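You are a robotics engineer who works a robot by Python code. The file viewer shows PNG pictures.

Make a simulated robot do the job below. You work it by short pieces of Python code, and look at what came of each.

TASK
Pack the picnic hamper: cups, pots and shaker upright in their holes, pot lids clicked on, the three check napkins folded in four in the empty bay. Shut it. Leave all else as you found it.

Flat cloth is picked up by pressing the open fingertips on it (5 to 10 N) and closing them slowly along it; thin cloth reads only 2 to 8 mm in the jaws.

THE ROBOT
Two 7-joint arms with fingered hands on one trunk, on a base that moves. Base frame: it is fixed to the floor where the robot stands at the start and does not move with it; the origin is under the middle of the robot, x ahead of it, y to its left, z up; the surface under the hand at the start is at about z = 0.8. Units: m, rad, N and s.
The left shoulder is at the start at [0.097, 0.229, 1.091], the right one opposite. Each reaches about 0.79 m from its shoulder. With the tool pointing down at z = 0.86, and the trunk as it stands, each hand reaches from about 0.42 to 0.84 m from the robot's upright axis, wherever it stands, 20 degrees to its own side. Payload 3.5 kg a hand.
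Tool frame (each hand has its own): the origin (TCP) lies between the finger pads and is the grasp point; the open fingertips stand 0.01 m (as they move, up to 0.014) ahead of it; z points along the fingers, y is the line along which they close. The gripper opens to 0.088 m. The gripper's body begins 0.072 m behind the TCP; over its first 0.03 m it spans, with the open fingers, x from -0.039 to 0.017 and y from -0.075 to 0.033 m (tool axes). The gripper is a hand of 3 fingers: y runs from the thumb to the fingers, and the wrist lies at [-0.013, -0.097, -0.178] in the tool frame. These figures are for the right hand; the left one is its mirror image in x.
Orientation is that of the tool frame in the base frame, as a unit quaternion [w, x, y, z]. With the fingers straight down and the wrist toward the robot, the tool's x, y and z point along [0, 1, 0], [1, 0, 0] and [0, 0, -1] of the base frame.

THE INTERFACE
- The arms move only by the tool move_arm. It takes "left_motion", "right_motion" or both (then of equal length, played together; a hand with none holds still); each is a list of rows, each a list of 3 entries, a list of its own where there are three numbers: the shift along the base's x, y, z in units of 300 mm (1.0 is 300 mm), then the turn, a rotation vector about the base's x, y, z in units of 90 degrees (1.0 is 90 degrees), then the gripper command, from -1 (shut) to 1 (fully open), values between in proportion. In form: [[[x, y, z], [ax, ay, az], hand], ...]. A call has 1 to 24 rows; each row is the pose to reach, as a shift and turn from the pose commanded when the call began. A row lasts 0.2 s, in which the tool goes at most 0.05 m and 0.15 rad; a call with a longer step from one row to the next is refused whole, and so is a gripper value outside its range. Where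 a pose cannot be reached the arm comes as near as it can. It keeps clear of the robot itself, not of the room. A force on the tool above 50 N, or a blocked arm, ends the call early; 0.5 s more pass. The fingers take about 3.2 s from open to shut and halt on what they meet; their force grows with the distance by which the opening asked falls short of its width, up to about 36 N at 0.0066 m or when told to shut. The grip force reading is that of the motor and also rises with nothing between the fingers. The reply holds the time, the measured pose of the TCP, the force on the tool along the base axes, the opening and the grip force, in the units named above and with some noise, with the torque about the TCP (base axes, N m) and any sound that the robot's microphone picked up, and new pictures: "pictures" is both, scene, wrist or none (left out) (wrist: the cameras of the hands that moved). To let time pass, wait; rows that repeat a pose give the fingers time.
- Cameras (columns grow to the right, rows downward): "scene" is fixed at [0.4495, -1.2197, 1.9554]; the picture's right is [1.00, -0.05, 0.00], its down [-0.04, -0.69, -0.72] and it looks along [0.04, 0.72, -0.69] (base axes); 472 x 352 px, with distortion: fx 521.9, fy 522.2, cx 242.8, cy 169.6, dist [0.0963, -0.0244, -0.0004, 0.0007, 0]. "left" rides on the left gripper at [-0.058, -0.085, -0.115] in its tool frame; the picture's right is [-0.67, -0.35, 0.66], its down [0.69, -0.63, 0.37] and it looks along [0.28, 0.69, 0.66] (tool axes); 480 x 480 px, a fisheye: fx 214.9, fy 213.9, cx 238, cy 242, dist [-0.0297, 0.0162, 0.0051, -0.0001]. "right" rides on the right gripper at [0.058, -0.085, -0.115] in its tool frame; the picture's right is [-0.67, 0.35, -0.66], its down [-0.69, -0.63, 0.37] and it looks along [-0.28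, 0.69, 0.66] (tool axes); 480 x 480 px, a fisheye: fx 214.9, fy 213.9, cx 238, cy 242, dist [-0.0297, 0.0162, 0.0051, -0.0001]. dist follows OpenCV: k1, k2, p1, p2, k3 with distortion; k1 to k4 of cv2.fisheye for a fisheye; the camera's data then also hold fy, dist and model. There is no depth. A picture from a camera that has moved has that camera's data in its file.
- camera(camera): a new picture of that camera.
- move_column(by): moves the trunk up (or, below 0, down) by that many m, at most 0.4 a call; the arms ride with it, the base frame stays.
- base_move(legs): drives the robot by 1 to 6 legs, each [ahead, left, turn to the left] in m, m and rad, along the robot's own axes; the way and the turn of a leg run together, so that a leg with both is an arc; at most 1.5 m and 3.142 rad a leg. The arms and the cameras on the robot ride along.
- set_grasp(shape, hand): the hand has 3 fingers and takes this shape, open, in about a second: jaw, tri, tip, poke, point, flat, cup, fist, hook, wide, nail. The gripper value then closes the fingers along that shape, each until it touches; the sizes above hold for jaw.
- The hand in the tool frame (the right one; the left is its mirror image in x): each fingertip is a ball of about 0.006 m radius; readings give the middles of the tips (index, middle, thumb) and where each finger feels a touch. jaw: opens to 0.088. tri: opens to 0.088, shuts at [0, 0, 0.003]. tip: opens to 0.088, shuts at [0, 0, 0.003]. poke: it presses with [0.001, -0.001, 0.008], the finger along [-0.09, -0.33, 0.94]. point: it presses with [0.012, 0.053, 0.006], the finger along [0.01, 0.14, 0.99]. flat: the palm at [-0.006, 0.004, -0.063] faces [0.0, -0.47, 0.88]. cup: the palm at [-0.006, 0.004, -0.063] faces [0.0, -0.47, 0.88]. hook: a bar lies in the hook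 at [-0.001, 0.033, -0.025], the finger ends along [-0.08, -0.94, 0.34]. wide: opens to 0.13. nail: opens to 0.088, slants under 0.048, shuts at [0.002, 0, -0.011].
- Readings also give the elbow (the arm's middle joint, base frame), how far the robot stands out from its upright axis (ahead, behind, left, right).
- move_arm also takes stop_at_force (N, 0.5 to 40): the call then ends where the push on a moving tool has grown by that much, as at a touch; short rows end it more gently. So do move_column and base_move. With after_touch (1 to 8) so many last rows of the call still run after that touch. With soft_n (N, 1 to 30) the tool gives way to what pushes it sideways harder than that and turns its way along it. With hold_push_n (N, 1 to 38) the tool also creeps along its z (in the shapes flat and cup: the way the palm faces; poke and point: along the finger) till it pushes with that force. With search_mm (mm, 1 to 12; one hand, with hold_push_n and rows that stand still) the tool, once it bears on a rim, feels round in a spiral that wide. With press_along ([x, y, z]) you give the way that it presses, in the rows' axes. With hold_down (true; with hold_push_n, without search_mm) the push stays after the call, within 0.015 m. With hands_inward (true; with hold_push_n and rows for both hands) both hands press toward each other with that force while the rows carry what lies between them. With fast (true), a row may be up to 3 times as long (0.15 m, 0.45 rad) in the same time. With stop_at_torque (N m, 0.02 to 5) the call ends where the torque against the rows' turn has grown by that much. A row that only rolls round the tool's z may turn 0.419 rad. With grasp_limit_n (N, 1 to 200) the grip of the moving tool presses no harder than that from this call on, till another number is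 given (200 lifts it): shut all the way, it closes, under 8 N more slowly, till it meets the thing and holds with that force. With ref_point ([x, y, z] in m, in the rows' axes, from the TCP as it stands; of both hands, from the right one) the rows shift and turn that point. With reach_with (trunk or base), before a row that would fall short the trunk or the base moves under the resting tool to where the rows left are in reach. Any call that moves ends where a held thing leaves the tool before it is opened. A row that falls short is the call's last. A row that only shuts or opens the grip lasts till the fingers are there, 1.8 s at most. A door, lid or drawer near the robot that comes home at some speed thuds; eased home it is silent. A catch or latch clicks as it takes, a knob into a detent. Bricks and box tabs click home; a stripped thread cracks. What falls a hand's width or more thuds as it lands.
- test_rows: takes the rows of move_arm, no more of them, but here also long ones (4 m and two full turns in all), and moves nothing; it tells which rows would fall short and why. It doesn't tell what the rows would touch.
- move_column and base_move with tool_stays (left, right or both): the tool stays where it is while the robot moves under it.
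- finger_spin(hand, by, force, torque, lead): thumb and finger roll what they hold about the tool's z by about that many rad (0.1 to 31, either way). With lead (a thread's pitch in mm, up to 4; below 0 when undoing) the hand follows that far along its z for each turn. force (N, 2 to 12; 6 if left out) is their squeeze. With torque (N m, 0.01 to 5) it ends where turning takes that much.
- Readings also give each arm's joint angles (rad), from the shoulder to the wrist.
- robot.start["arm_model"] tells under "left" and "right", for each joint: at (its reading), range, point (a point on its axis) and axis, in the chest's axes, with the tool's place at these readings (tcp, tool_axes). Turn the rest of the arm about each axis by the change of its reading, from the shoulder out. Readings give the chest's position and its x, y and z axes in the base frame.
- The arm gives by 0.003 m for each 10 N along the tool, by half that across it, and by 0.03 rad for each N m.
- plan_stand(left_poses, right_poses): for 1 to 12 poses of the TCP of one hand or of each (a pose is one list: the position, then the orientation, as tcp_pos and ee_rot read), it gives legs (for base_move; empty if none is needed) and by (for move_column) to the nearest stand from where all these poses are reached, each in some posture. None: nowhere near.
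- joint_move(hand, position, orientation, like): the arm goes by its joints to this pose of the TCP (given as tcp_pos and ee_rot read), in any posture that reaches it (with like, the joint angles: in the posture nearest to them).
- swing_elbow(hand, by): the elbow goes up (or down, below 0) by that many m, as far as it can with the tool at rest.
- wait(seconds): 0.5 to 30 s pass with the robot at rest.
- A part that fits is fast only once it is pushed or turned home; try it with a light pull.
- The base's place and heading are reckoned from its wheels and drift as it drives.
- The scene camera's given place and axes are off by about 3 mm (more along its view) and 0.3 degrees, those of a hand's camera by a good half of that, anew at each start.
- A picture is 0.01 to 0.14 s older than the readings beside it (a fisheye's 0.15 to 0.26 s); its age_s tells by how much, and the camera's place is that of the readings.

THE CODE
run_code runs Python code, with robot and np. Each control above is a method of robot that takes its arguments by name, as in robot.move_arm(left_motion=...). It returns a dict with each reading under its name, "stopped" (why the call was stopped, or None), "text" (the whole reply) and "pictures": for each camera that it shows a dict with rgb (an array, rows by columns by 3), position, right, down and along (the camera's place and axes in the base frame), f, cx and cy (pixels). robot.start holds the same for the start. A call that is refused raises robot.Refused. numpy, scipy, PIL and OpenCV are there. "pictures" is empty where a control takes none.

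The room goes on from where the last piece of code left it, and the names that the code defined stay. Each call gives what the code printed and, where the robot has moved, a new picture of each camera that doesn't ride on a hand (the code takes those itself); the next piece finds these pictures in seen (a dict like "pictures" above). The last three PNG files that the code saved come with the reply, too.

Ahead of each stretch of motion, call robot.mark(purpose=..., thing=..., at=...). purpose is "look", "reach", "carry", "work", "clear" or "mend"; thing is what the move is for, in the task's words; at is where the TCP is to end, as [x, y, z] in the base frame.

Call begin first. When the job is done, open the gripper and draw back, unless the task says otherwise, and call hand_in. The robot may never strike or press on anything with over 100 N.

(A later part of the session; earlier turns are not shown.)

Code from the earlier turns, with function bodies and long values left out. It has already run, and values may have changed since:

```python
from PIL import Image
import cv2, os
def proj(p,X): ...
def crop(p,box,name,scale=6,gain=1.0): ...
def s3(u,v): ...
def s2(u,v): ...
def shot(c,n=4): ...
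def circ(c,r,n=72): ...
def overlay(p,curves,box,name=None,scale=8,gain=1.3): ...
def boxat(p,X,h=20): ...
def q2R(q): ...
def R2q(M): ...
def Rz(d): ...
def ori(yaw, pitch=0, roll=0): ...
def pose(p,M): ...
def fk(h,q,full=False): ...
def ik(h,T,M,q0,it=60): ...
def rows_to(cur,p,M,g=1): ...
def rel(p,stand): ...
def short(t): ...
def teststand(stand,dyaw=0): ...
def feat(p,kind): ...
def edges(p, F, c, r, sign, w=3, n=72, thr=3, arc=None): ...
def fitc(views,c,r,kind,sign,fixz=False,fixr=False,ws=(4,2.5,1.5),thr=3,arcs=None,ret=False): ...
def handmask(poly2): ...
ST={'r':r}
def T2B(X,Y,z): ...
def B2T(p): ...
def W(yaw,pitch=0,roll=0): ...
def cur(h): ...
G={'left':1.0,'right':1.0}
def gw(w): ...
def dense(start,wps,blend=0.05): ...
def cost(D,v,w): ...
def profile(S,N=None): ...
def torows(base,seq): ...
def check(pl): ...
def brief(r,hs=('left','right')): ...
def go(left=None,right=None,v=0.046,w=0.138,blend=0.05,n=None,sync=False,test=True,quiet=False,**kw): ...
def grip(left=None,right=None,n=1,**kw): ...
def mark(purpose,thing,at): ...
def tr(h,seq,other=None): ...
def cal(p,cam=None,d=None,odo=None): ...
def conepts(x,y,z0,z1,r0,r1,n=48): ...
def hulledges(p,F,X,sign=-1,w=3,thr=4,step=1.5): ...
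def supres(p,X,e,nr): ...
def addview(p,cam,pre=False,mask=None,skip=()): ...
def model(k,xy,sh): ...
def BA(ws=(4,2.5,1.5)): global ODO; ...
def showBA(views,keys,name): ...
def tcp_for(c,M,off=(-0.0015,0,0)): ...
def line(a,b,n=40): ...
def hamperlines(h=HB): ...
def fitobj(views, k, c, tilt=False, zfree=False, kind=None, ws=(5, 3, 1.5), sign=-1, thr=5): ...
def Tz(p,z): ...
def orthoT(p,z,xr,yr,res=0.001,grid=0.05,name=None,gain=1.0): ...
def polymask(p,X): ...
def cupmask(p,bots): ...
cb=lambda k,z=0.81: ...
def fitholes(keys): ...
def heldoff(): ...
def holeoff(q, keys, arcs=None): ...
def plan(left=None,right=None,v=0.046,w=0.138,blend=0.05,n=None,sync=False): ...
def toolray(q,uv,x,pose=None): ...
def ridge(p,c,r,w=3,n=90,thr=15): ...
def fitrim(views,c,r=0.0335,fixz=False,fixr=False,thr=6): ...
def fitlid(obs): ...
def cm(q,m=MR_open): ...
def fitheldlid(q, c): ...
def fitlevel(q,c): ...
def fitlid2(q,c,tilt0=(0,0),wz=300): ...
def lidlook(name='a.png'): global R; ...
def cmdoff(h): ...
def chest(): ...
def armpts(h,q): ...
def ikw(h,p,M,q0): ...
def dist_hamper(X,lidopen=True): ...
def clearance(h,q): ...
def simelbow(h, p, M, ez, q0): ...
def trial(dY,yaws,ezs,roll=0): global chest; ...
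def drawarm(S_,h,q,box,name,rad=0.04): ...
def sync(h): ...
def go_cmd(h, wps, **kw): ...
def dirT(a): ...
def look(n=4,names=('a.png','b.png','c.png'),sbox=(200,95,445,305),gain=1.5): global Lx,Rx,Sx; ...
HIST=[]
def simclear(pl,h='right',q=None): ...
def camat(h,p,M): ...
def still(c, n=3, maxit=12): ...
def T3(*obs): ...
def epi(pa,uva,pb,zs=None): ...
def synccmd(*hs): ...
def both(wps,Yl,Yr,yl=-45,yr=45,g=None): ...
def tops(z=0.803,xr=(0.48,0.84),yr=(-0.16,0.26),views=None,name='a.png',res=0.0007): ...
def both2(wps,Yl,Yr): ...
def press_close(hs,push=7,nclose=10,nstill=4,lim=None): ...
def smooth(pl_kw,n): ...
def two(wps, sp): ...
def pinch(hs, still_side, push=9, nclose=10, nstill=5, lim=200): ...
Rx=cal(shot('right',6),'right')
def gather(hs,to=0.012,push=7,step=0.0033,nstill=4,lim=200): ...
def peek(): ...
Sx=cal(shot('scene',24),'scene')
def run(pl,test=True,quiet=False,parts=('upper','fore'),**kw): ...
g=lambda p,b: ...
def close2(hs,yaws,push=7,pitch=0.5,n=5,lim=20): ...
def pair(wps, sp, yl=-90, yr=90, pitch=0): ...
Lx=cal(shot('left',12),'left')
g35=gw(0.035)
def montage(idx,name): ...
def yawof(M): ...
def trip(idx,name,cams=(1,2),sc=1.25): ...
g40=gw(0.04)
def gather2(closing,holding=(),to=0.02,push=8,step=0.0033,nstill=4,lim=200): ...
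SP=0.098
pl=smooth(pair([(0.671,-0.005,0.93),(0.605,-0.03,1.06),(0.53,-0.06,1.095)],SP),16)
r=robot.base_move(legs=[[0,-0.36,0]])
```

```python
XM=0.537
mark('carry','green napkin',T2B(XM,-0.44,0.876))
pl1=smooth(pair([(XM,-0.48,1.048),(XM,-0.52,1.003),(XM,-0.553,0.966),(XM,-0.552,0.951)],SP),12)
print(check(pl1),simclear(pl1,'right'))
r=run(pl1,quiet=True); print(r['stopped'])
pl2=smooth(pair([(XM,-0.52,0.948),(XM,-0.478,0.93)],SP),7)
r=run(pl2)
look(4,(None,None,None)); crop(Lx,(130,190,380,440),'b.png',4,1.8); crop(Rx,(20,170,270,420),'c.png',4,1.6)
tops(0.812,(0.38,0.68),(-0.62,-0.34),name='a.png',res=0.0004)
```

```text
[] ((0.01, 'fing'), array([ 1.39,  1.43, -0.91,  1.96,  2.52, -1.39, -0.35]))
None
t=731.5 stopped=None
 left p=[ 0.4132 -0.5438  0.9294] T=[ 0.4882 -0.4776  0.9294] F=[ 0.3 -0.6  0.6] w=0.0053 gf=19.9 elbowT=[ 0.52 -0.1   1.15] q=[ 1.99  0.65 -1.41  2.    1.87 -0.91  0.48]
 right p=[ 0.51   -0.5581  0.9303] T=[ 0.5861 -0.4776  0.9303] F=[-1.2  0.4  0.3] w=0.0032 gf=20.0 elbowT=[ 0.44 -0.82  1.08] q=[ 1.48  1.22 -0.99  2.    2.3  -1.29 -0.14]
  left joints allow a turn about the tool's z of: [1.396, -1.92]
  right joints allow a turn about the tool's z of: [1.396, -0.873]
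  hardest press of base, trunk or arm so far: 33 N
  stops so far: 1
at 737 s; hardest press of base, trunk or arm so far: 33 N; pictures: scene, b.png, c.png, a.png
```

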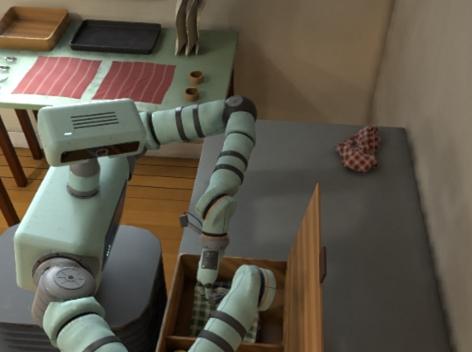

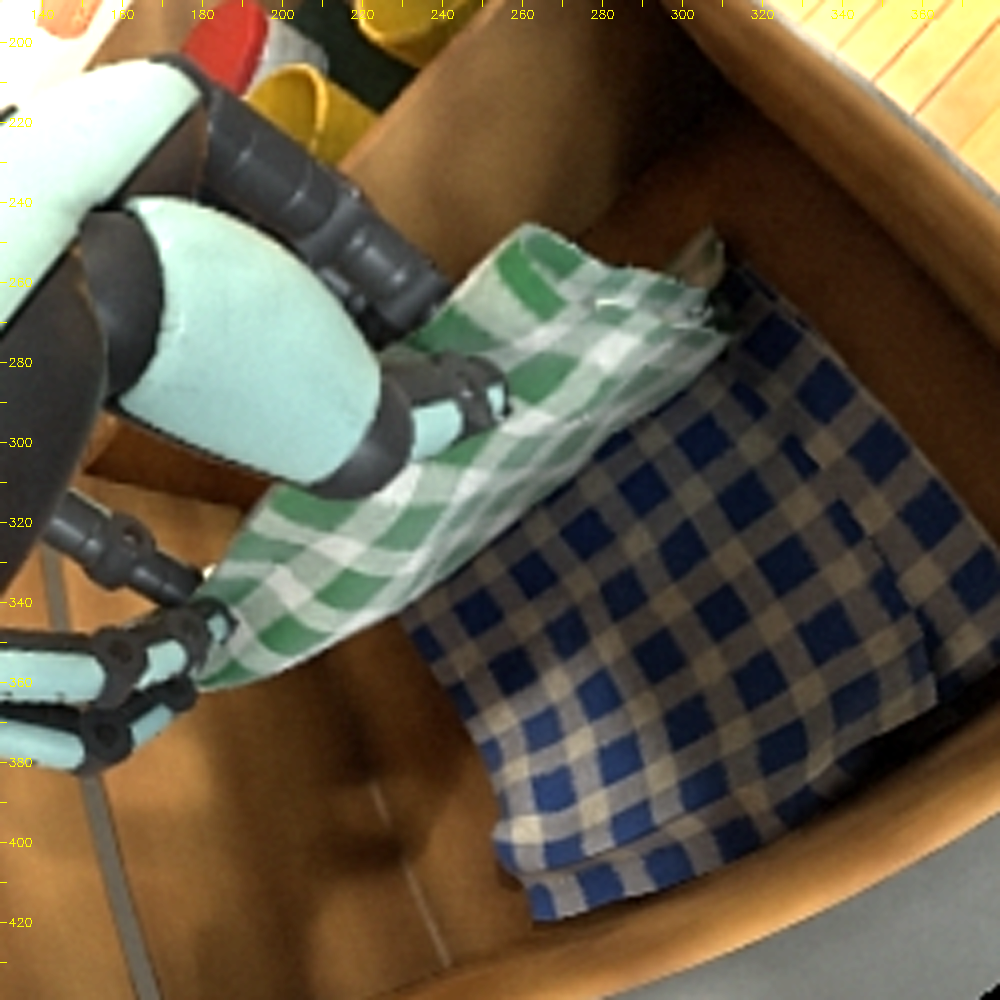

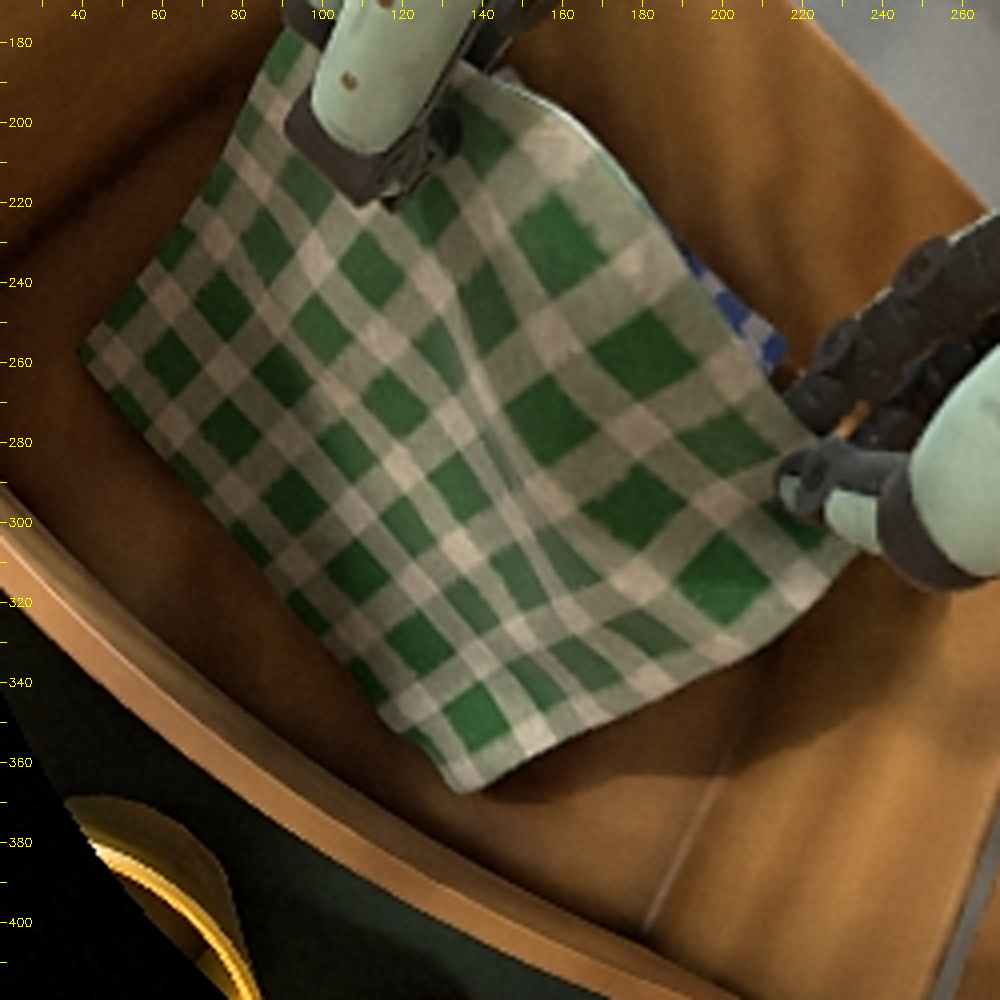

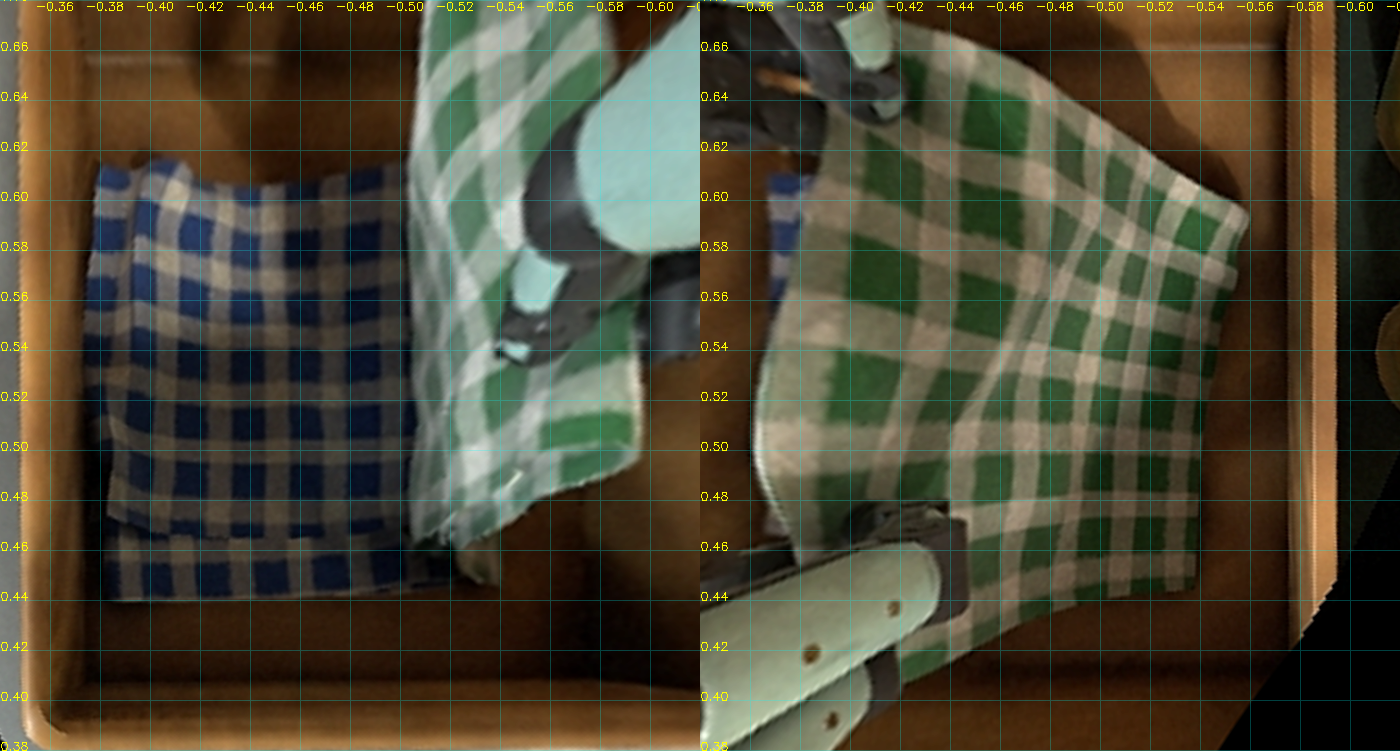

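```python
mark('carry','green napkin',T2B(0.534,-0.44,0.874))
pl=smooth(pair([(0.536,-0.457,0.903),(0.534,-0.439,0.874)],SP),6)
print(simclear(pl,'right'))
r=run(pl,parts=('upper',),quiet=True); print(r['stopped'])
mark('clear','green napkin',T2B(0.534,-0.44,0.874))
grip(left=gw(0.022),right=gw(0.022),grasp_limit_n=200)
look(4,(None,None,None)); crop(Lx,(130,190,380,440),'b.png',4,1.8); crop(Rx,(20,170,270,420),'c.png',4,1.8)
tops(0.822,(0.38,0.68),(-0.62,-0.34),name='a.png',res=0.0004)
```

```text
((-0.018, 'fing'), array([ 1.41,  1.08, -1.07,  1.98,  2.08, -1.18, -0.11]))
None
t=740.5 stopped=None
 left p=[ 0.416  -0.5048  0.8749] T=[ 0.4853 -0.4386  0.8749] F=[ 0.9 -0.5  0.9] w=0.0234 gf=0.0 elbowT=[ 0.52 -0.06  1.11] q=[ 1.86  0.73 -1.48  2.12  1.67 -0.85  0.49]
 right p=[ 0.5129 -0.5197  0.8738] T=[ 0.5833 -0.4392  0.8738] F=[-1.1 -0.1  0. ] w=0.0220 gf=0.0 elbowT=[ 0.46 -0.79  1.04] q=[ 1.41  1.08 -1.06  1.99  2.08 -1.18 -0.1 ]
  left_mean force: [0.93, -0.58, 0.78]
  right_mean force: [-1.17, -0.17, 0.09]
  left joints allow a turn about the tool's z of: [1.396, -1.745]
  right joints allow a turn about the tool's z of: [1.396, -1.222]
  hardest press of base, trunk or arm so far: 33 N
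  stops so far: 1
at 741 s; hardest press of base, trunk or arm so far: 33 N; pictures: scene, b.png, c.png, a.png
```

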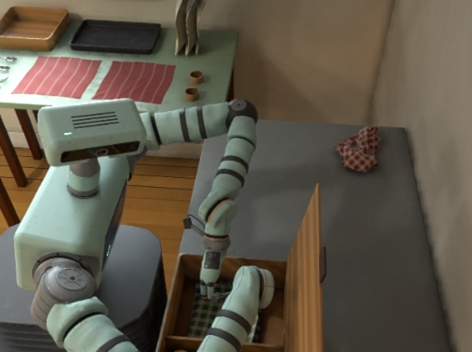

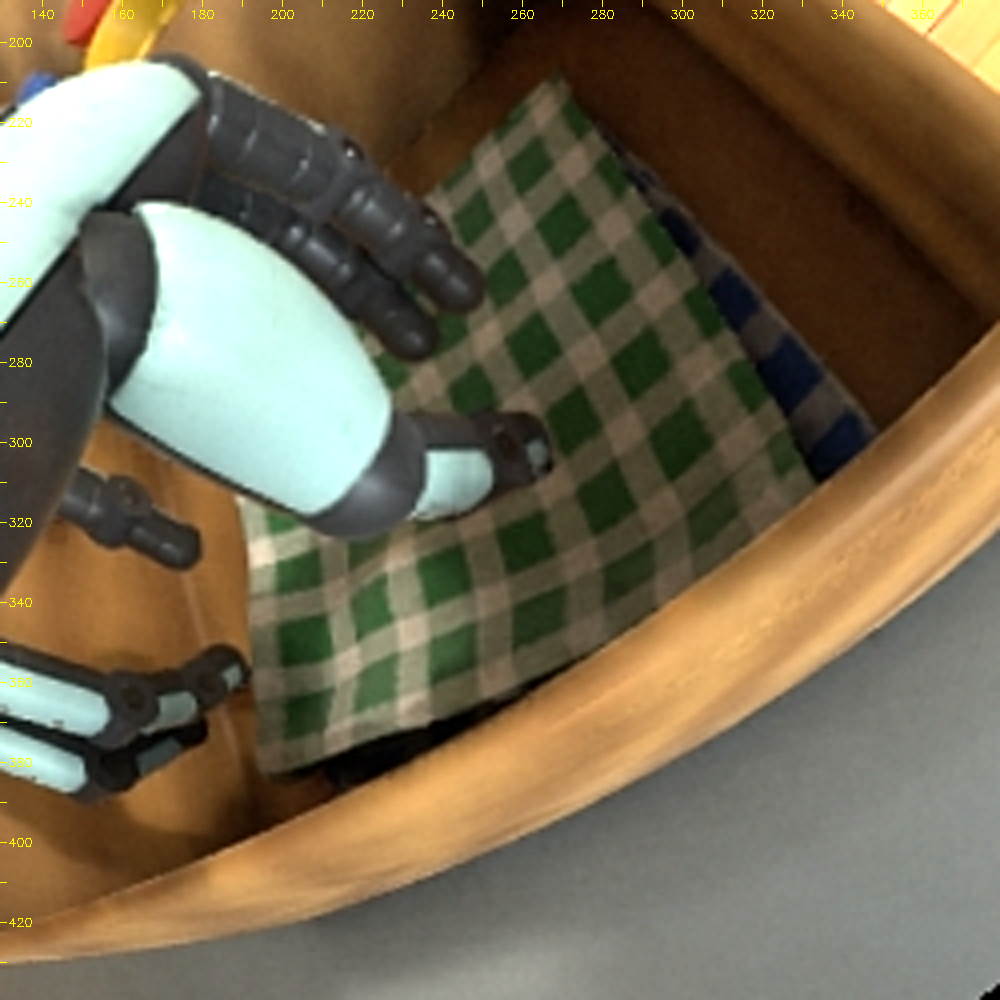

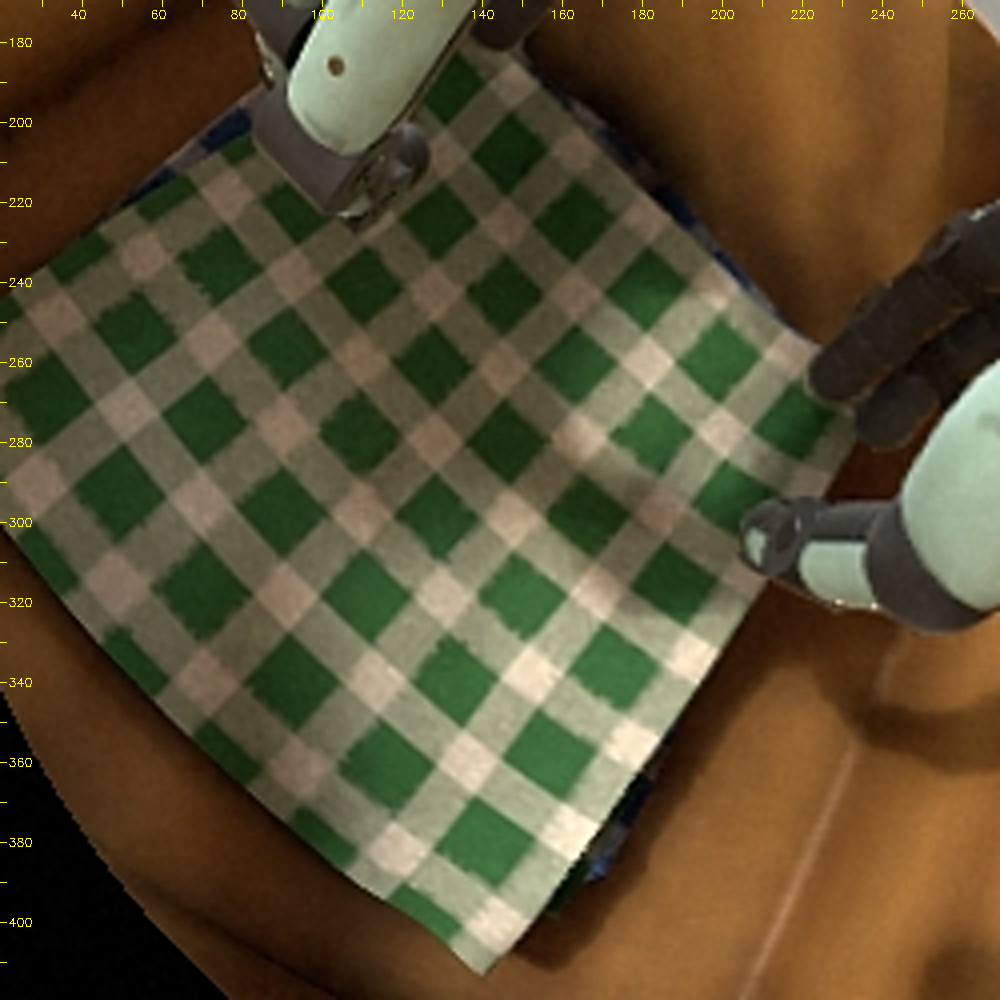

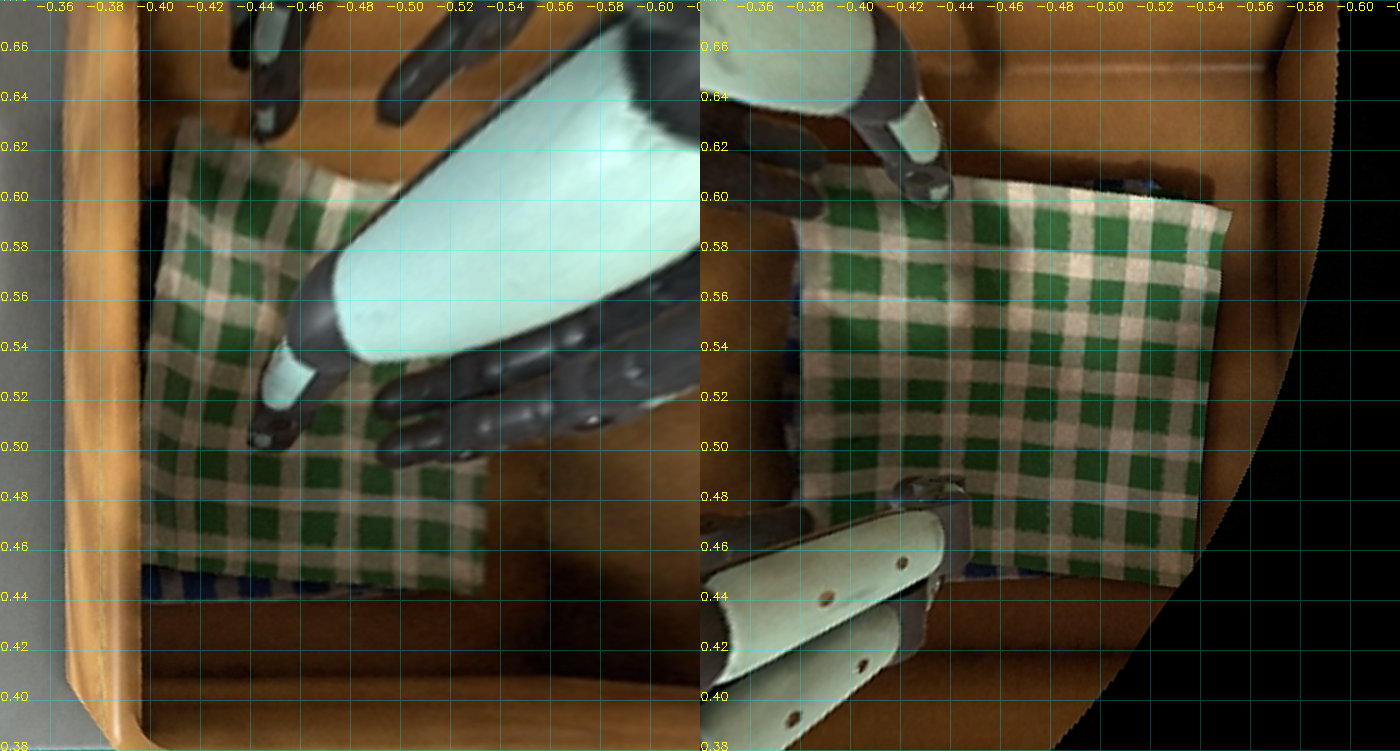

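```python
Cr=T2B(0.90,0.18,0.82)
c=[]
for i,H in enumerate(HIST):
    for k in (1,2):
        p=H[k]; uv=proj(p,Cr)[0]; d=np.linalg.norm(p['position']-Cr)
        if uv[0]>0:
            R=p['rgb'].astype(int); m=((R[...,0]-R[...,1]>45)&(R[...,1]<R[...,2]+22)); 
            x,y=int(uv[0]),int(uv[1]); w=int(215*0.13/d)
            c.append((m[max(0,y-w):y+w,max(0,x-w):x+w].sum(),i,k,round(d,2),x,y,w))
c.sort(reverse=True); print(c[:14])
ims=[]; used=[]
for n_,i,k,d,x,y,w in c:
    pos=HIST[i][k]['position']
    if any(np.linalg.norm(pos-u)<0.04 for u in used): continue
    used.append(pos)
    im=cv2.getRectSubPix(HIST[i][k]['rgb'],(2*w,2*w),(x,y)); im=np.clip(cv2.resize(im,(600,600),interpolation=cv2.INTER_CUBIC)*1.7,0,255).astype(np.uint8)
    cv2.putText(im,'%d %d %s'%(i,k,B2T(pos).round(2)),(3,18),0,0.6,(255,255,0),2); ims.append(im)
    if len(ims)==6: break
Image.fromarray(np.vstack([np.hstack(ims[:3]),np.hstack(ims[3:6])])).save('a.png')
S0=cal(shot('scene',16),'scene'); orthoT(S0,0.815,(0.78,1.04),(0.04,0.32),0.0003,0.02,'b.png',1.8);
```

```text
[(np.int64(949), 47, 2, np.float64(0.32), 122, 59, 86), (np.int64(807), 1, 1, np.float64(0.29), 134, 435, 96), (np.int64(751), 0, 1, np.float64(0.32), 180, 425, 88), (np.int64(660), 51, 2, np.float64(0.34), 105, 49, 83), (np.int64(644), 50, 2, np.float64(0.33), 108, 42, 84), (np.int64(605), 49, 2, np.float64(0.33), 104, 47, 83), (np.int64(538), 52, 2, np.float64(0.34), 120, 43, 81), (np.int64(507), 38, 1, np.float64(0.37), 202, 457, 75), (np.int64(504), 48, 2, np.float64(0.33), 91, 45, 85), (np.int64(495), 28, 2, np.float64(0.38), 181, 73, 72), (np.int64(479), 70, 2, np.float64(0.39), 140, 63, 72), (np.int64(467), 50, 1, np.float64(0.25), 180, 221, 111), (np.int64(430), 51, 1, np.float64(0.25), 187, 225, 109), (np.int64(411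), 61, 2, np.float64(0.41), 152, 42, 68)]
at 741 s; hardest press of base, trunk or arm so far: 33 N; pictures: a.png, b.png
```

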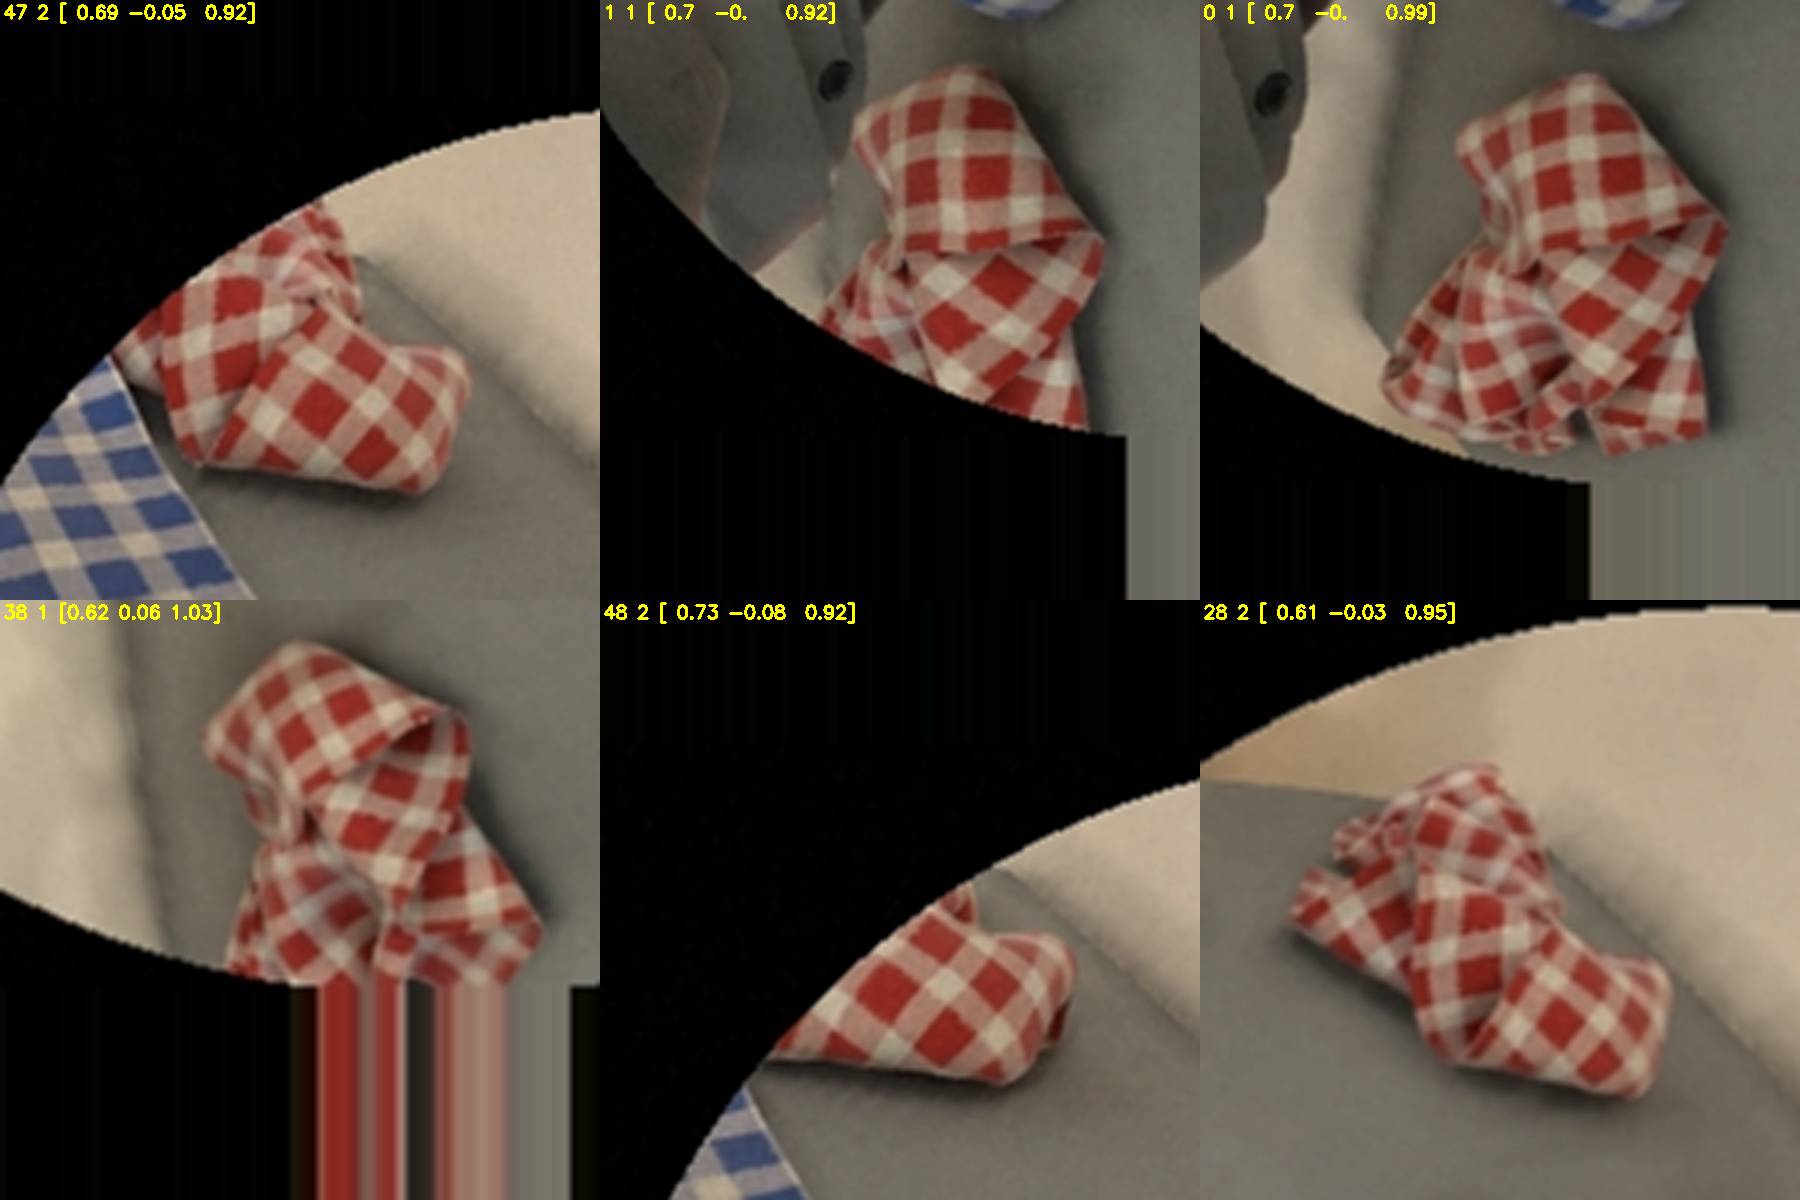

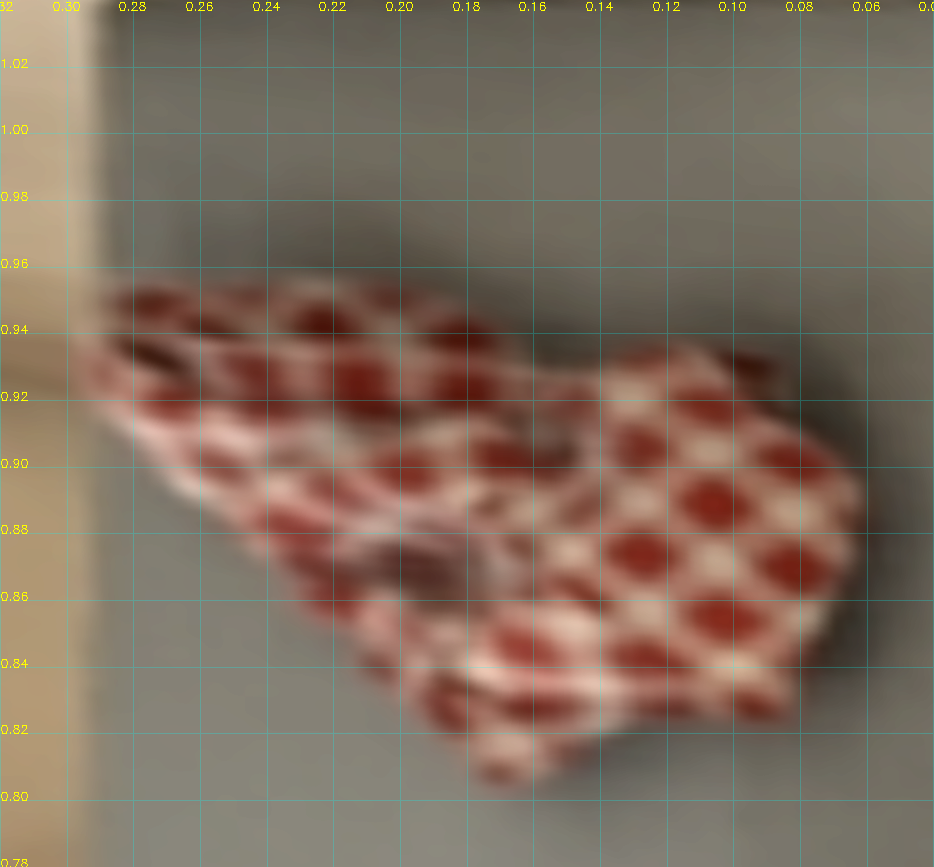

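```python
mark('clear','green napkin',T2B(0.55,-0.33,1.01))
pl=plan(left=[(T2B(0.485,-0.44,0.965),W(-90),G['left']),(T2B(0.53,-0.33,1.02),W(-68),g35),(T2B(0.60,-0.22,1.01),W(-45),g40)],
        right=[(T2B(0.582,-0.44,0.965),W(90),G['right']),(T2B(0.565,-0.465,1.01),W(72),g35),(T2B(0.555,-0.49,1.02),W(50),g40)])
print(len(pl['left']),check(pl))
r=run(pl,parts=('upper',),quiet=True); print(r['stopped'])
Rbay=cal(shot('right',3),'right'); crop(Rbay,(20,170,280,470),'a.png',3,1.5)
mark('reach','red napkin',T2B(0.75,0.24,0.93))
r=robot.base_move(legs=[[0,0.43,0]]); ST['r']=r; print(r['stopped'],B2T(np.r_[r['robot x, y, heading'][:2],0]),r['robot x, y, heading'])
pl=smooth(dict(left=[(T2B(0.765,0.265,0.93),W(-10),g40)],right=[(T2B(0.72,0.0,0.95),W(15),g40)]),9)
print(check(pl),simclear(pl,'right'))
r=run(pl)
look(6,(None,'b.png','c.png'))
```

```text
10 []
None
None [0.11552041 0.06173787 0.        ] [0.1233, 0.0442, -0.134]
[] ((0.152, 'fore'), array([ 1.84,  0.94, -1.33,  1.73,  1.6 , -1.41,  1.45]))
t=748.6 stopped=None
 left p=[0.7958 0.1521 0.9295] T=[0.765  0.2667 0.9295] F=[0.3 1.3 1.4] w=0.0395 gf=0.1 elbowT=[0.45 0.48 1.15] q=[ 1.92  1.17 -1.61  1.62  1.66 -1.05  1.11]
 right p=[ 0.7124 -0.1034  0.9499] T=[0.7199 0.0018 0.9499] F=[-0.8  0.3 -0.5] w=0.0388 gf=0.0 elbowT=[ 0.5  -0.29  1.13] q=[ 1.84  0.94 -1.32  1.74  1.61 -1.43  1.47]
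  left joints allow a turn about the tool's z of: [1.571, -1.92]
  right joints allow a turn about the tool's z of: [1.745, -2.094]
  hardest press of base, trunk or arm so far: 33 N
  stops so far: 1
at 749 s; hardest press of base, trunk or arm so far: 33 N; pictures: scene, a.png, b.png, c.png
```

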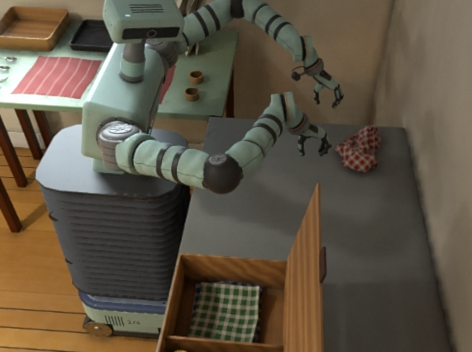

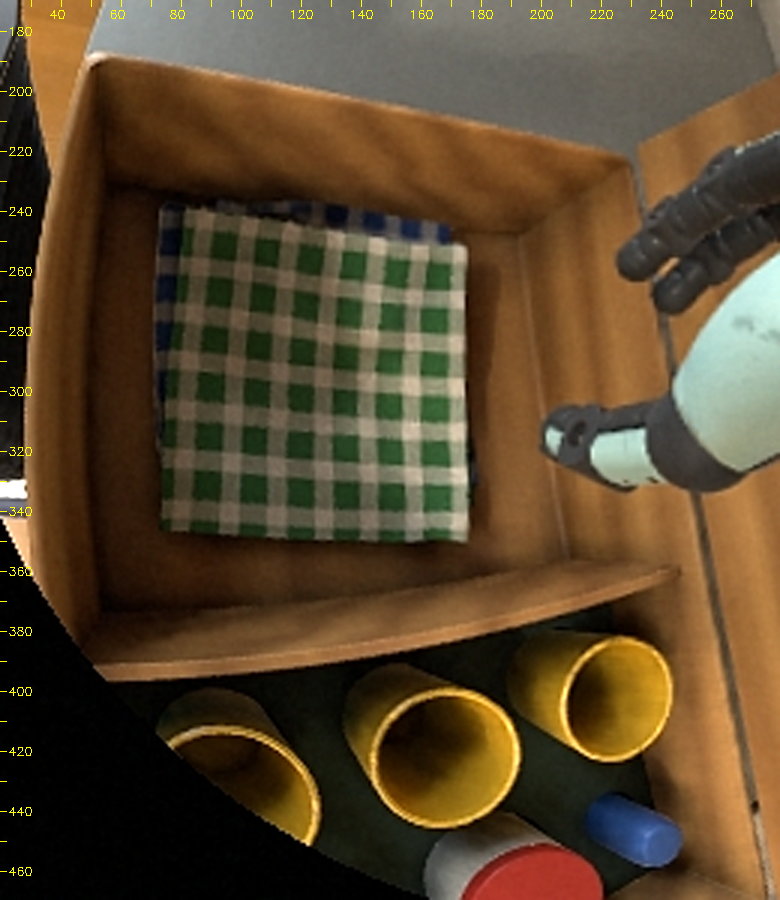

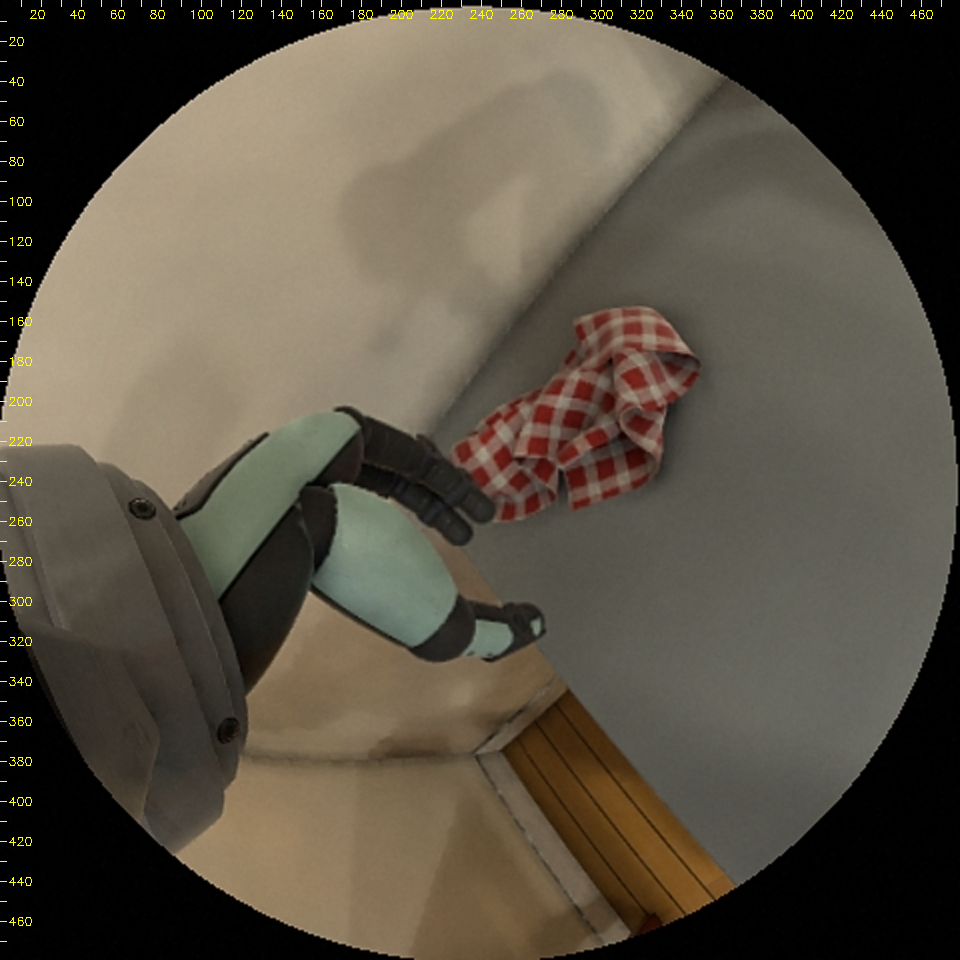

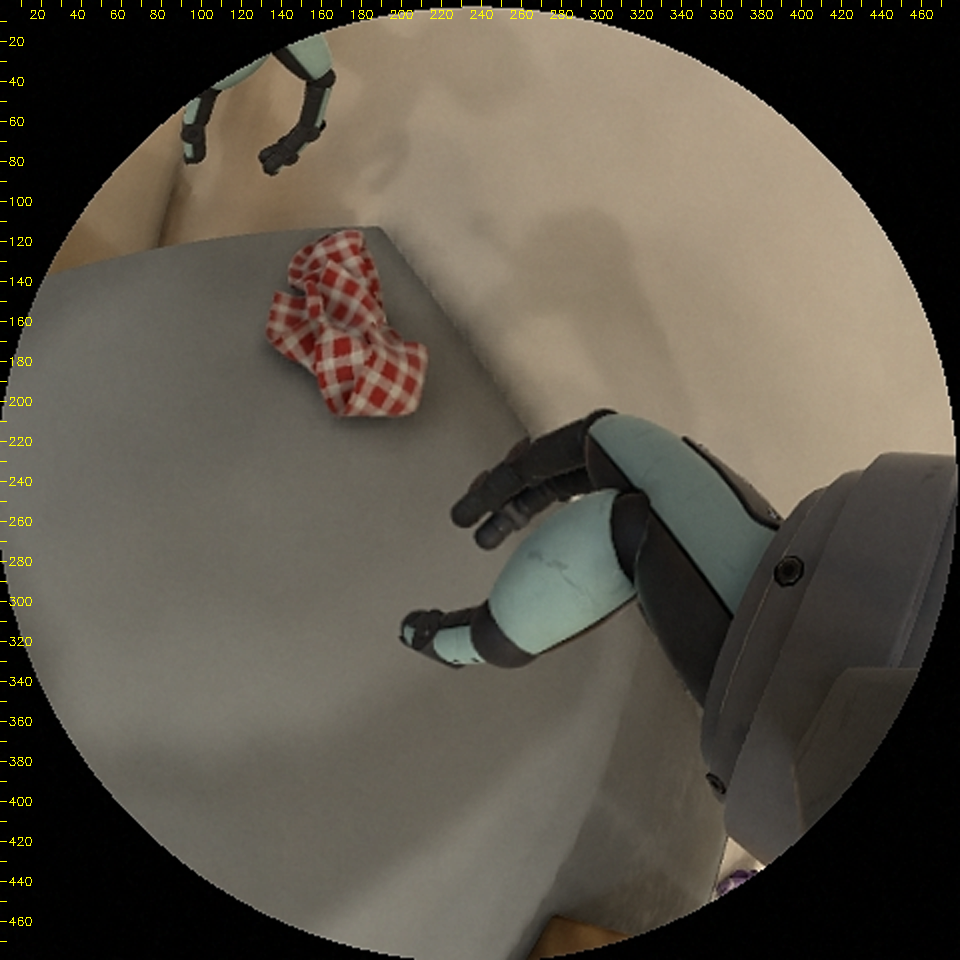

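```python
look(16,(None,None,None))
crop(Lx,(220,145,360,275),'b.png',9,1.8); crop(Rx,(120,105,225,215),'c.png',10,1.8)
ims=[orthoT(q,0.815,(0.78,1.02),(0.04,0.30),0.0004,0.02,None,1.8) for q in (Lx,Rx)]
Image.fromarray(np.hstack(ims)).save('a.png')
```

```text
at 749 s; hardest press of base, trunk or arm so far: 33 N; pictures: b.png, c.png, a.png
```

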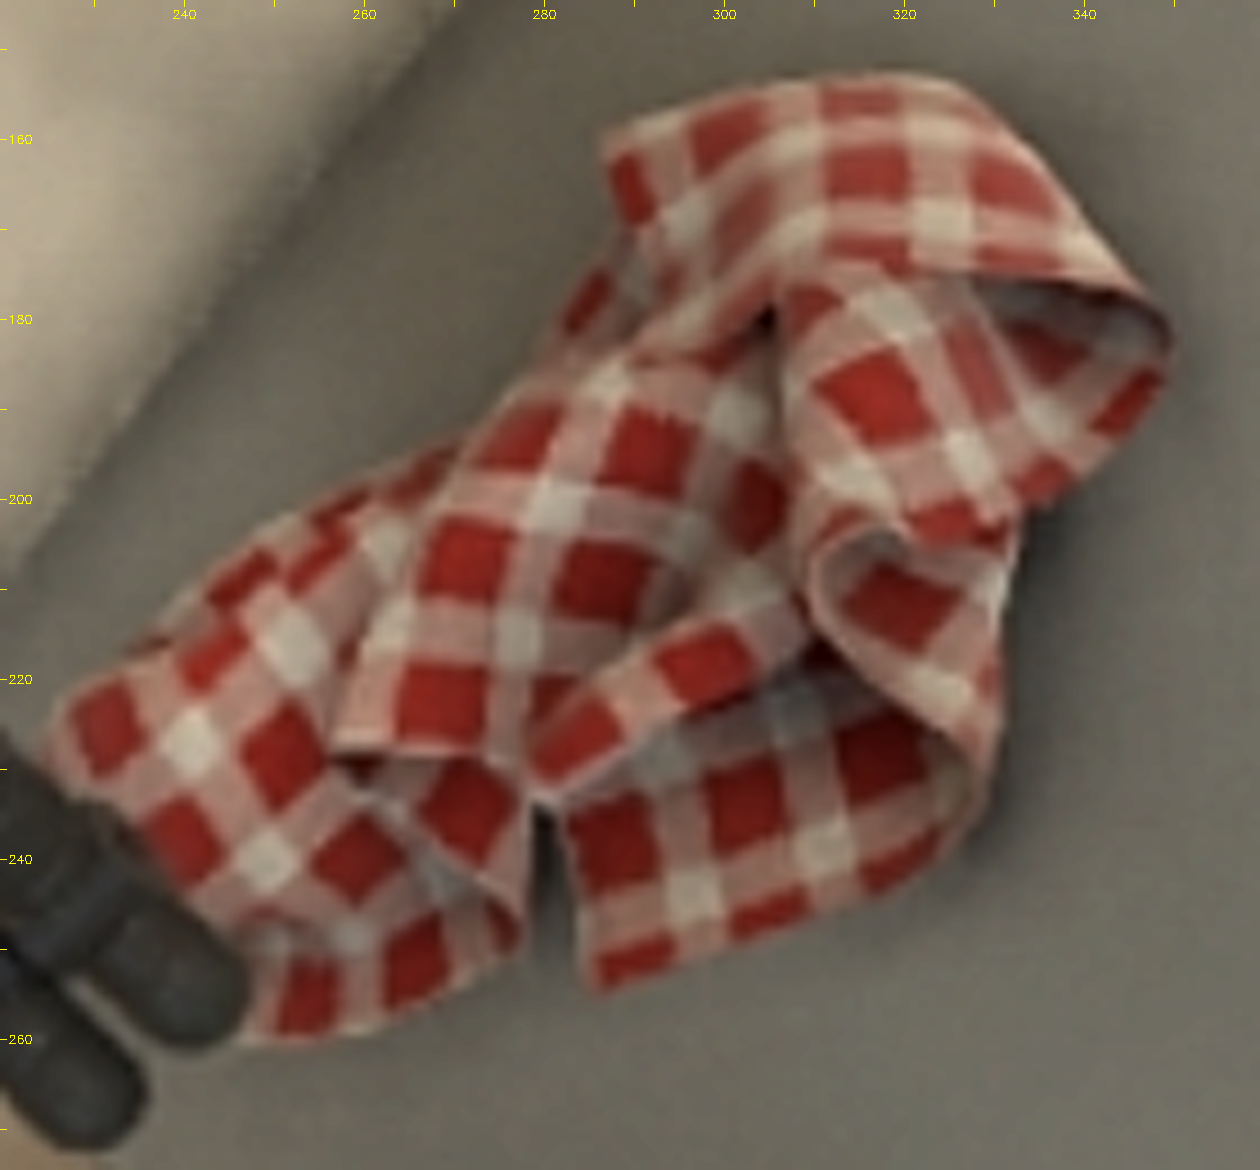

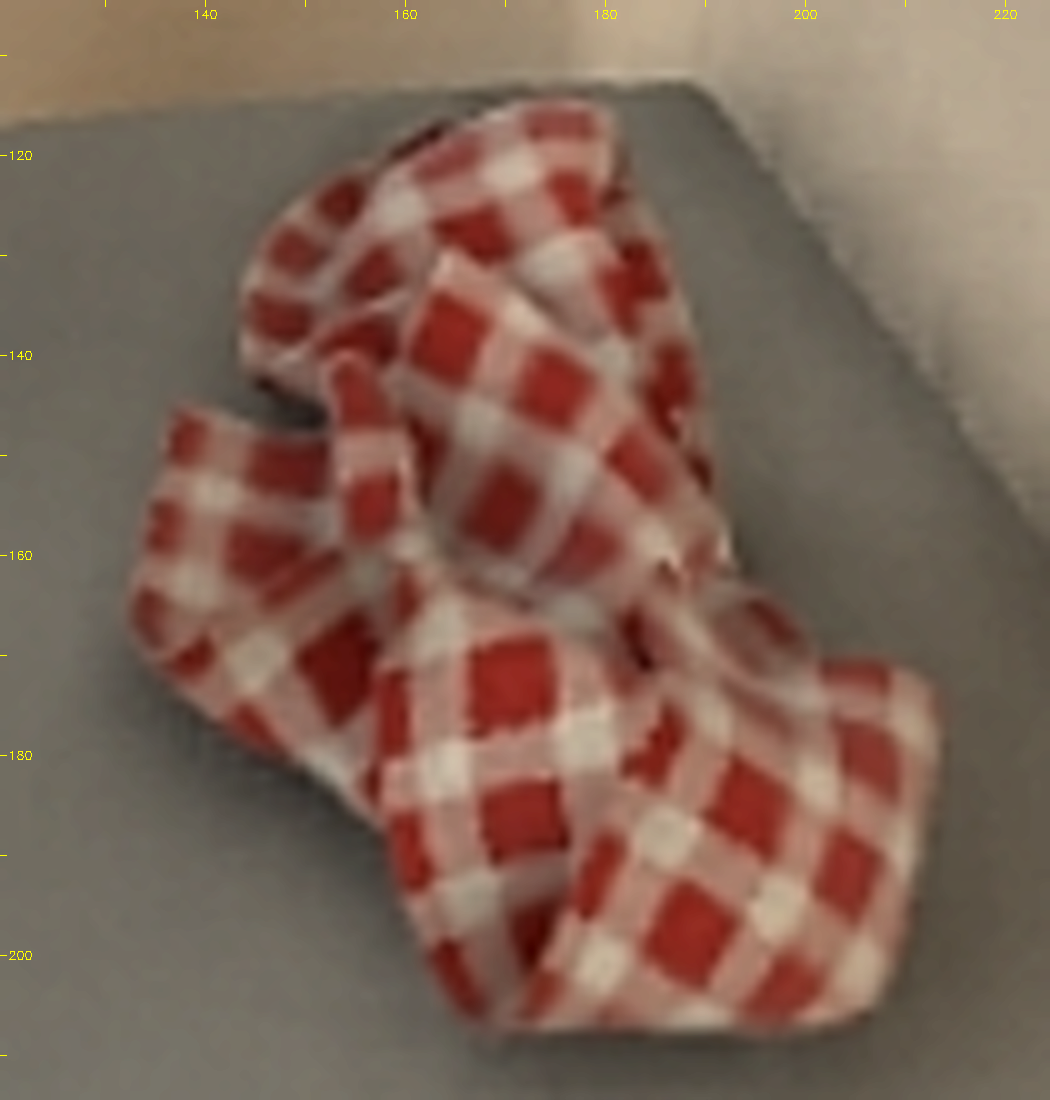

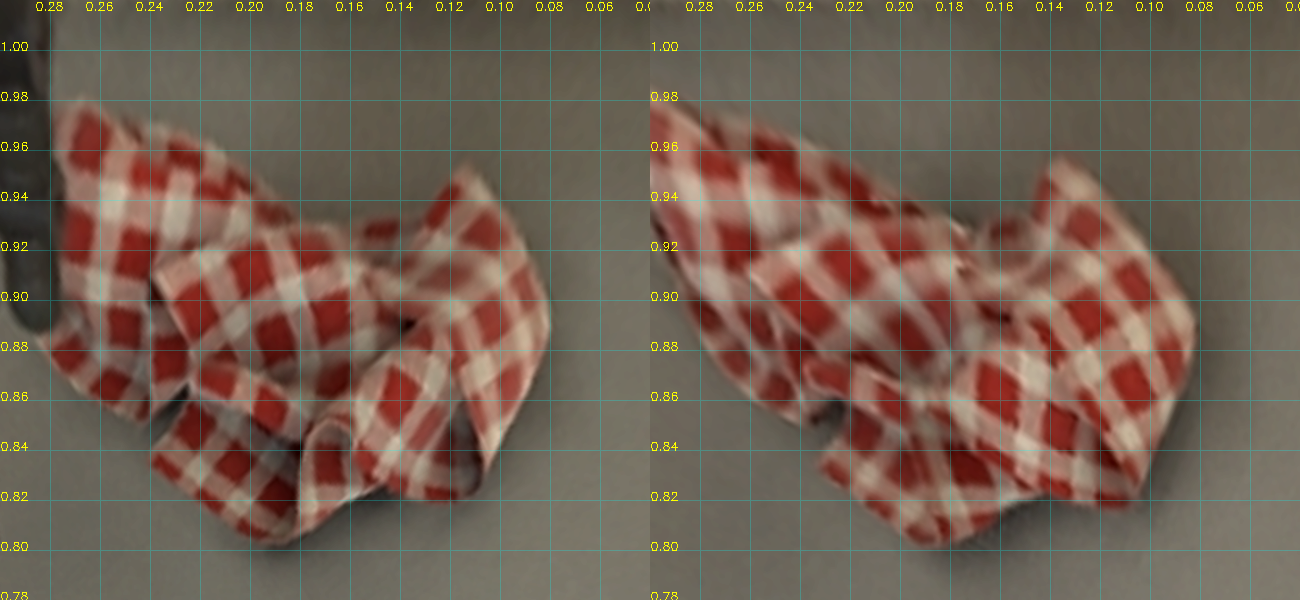

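```python
print('corner',T3((Lx,(285.5,255)),(Rx,(137,144.5))))
print('ridge1 end',T3((Lx,(279,233.5)),(Rx,(153,140))))
print('ridge1 red1',T3((Lx,(283,227)),(Rx,(155.5,144))))
print('ridge1 red2',T3((Lx,(297,218)),(Rx,(156.5,155))))
print('ridge2 end',T3((Lx,(256.5,228)),(Rx,(164.5,129.5))))
print('white11',T3((Lx,(296.5,244)),(Rx,(141,153.5))))
print('white21',T3((Lx,(311,238.5)),(Rx,(138.5,163))))
print('ridge2 red',T3((Lx,(268,222.5)),(Rx,(164.5,138))))
print('ridge2 w',T3((Lx,(277,216)),(Rx,(166.5,147.5))))
print('valley',T3((Lx,(295,205)),(Rx,(169,163))))
```

```text
corner (array([0.8411, 0.2419, 0.8058]), [0.0004, 0.0004])
ridge1 end (array([0.8528, 0.2244, 0.8321]), [0.0005, 0.0005])
ridge1 red1 (array([0.8531, 0.2146, 0.8325]), [0.0001, 0.0001])
ridge1 red2 (array([0.846 , 0.1943, 0.8288]), [0.0008, 0.0008])
ridge2 end (array([0.8813, 0.2375, 0.8418]), [0.0, 0.0])
white11 (array([0.8391, 0.2209, 0.8047]), [0.0002, 0.0002])
white21 (array([0.8256, 0.2033, 0.804 ]), [0.001, 0.001])
ridge2 red (array([0.8756, 0.222 , 0.8363]), [0.0003, 0.0003])
ridge2 w (array([0.8775, 0.2072, 0.8271]), [0.0011, 0.0011])
valley (array([0.8705, 0.1791, 0.8188]), [0.0014, 0.0014])
at 749 s; hardest press of base, trunk or arm so far: 33 N; pictures: none, as the robot has not moved
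```

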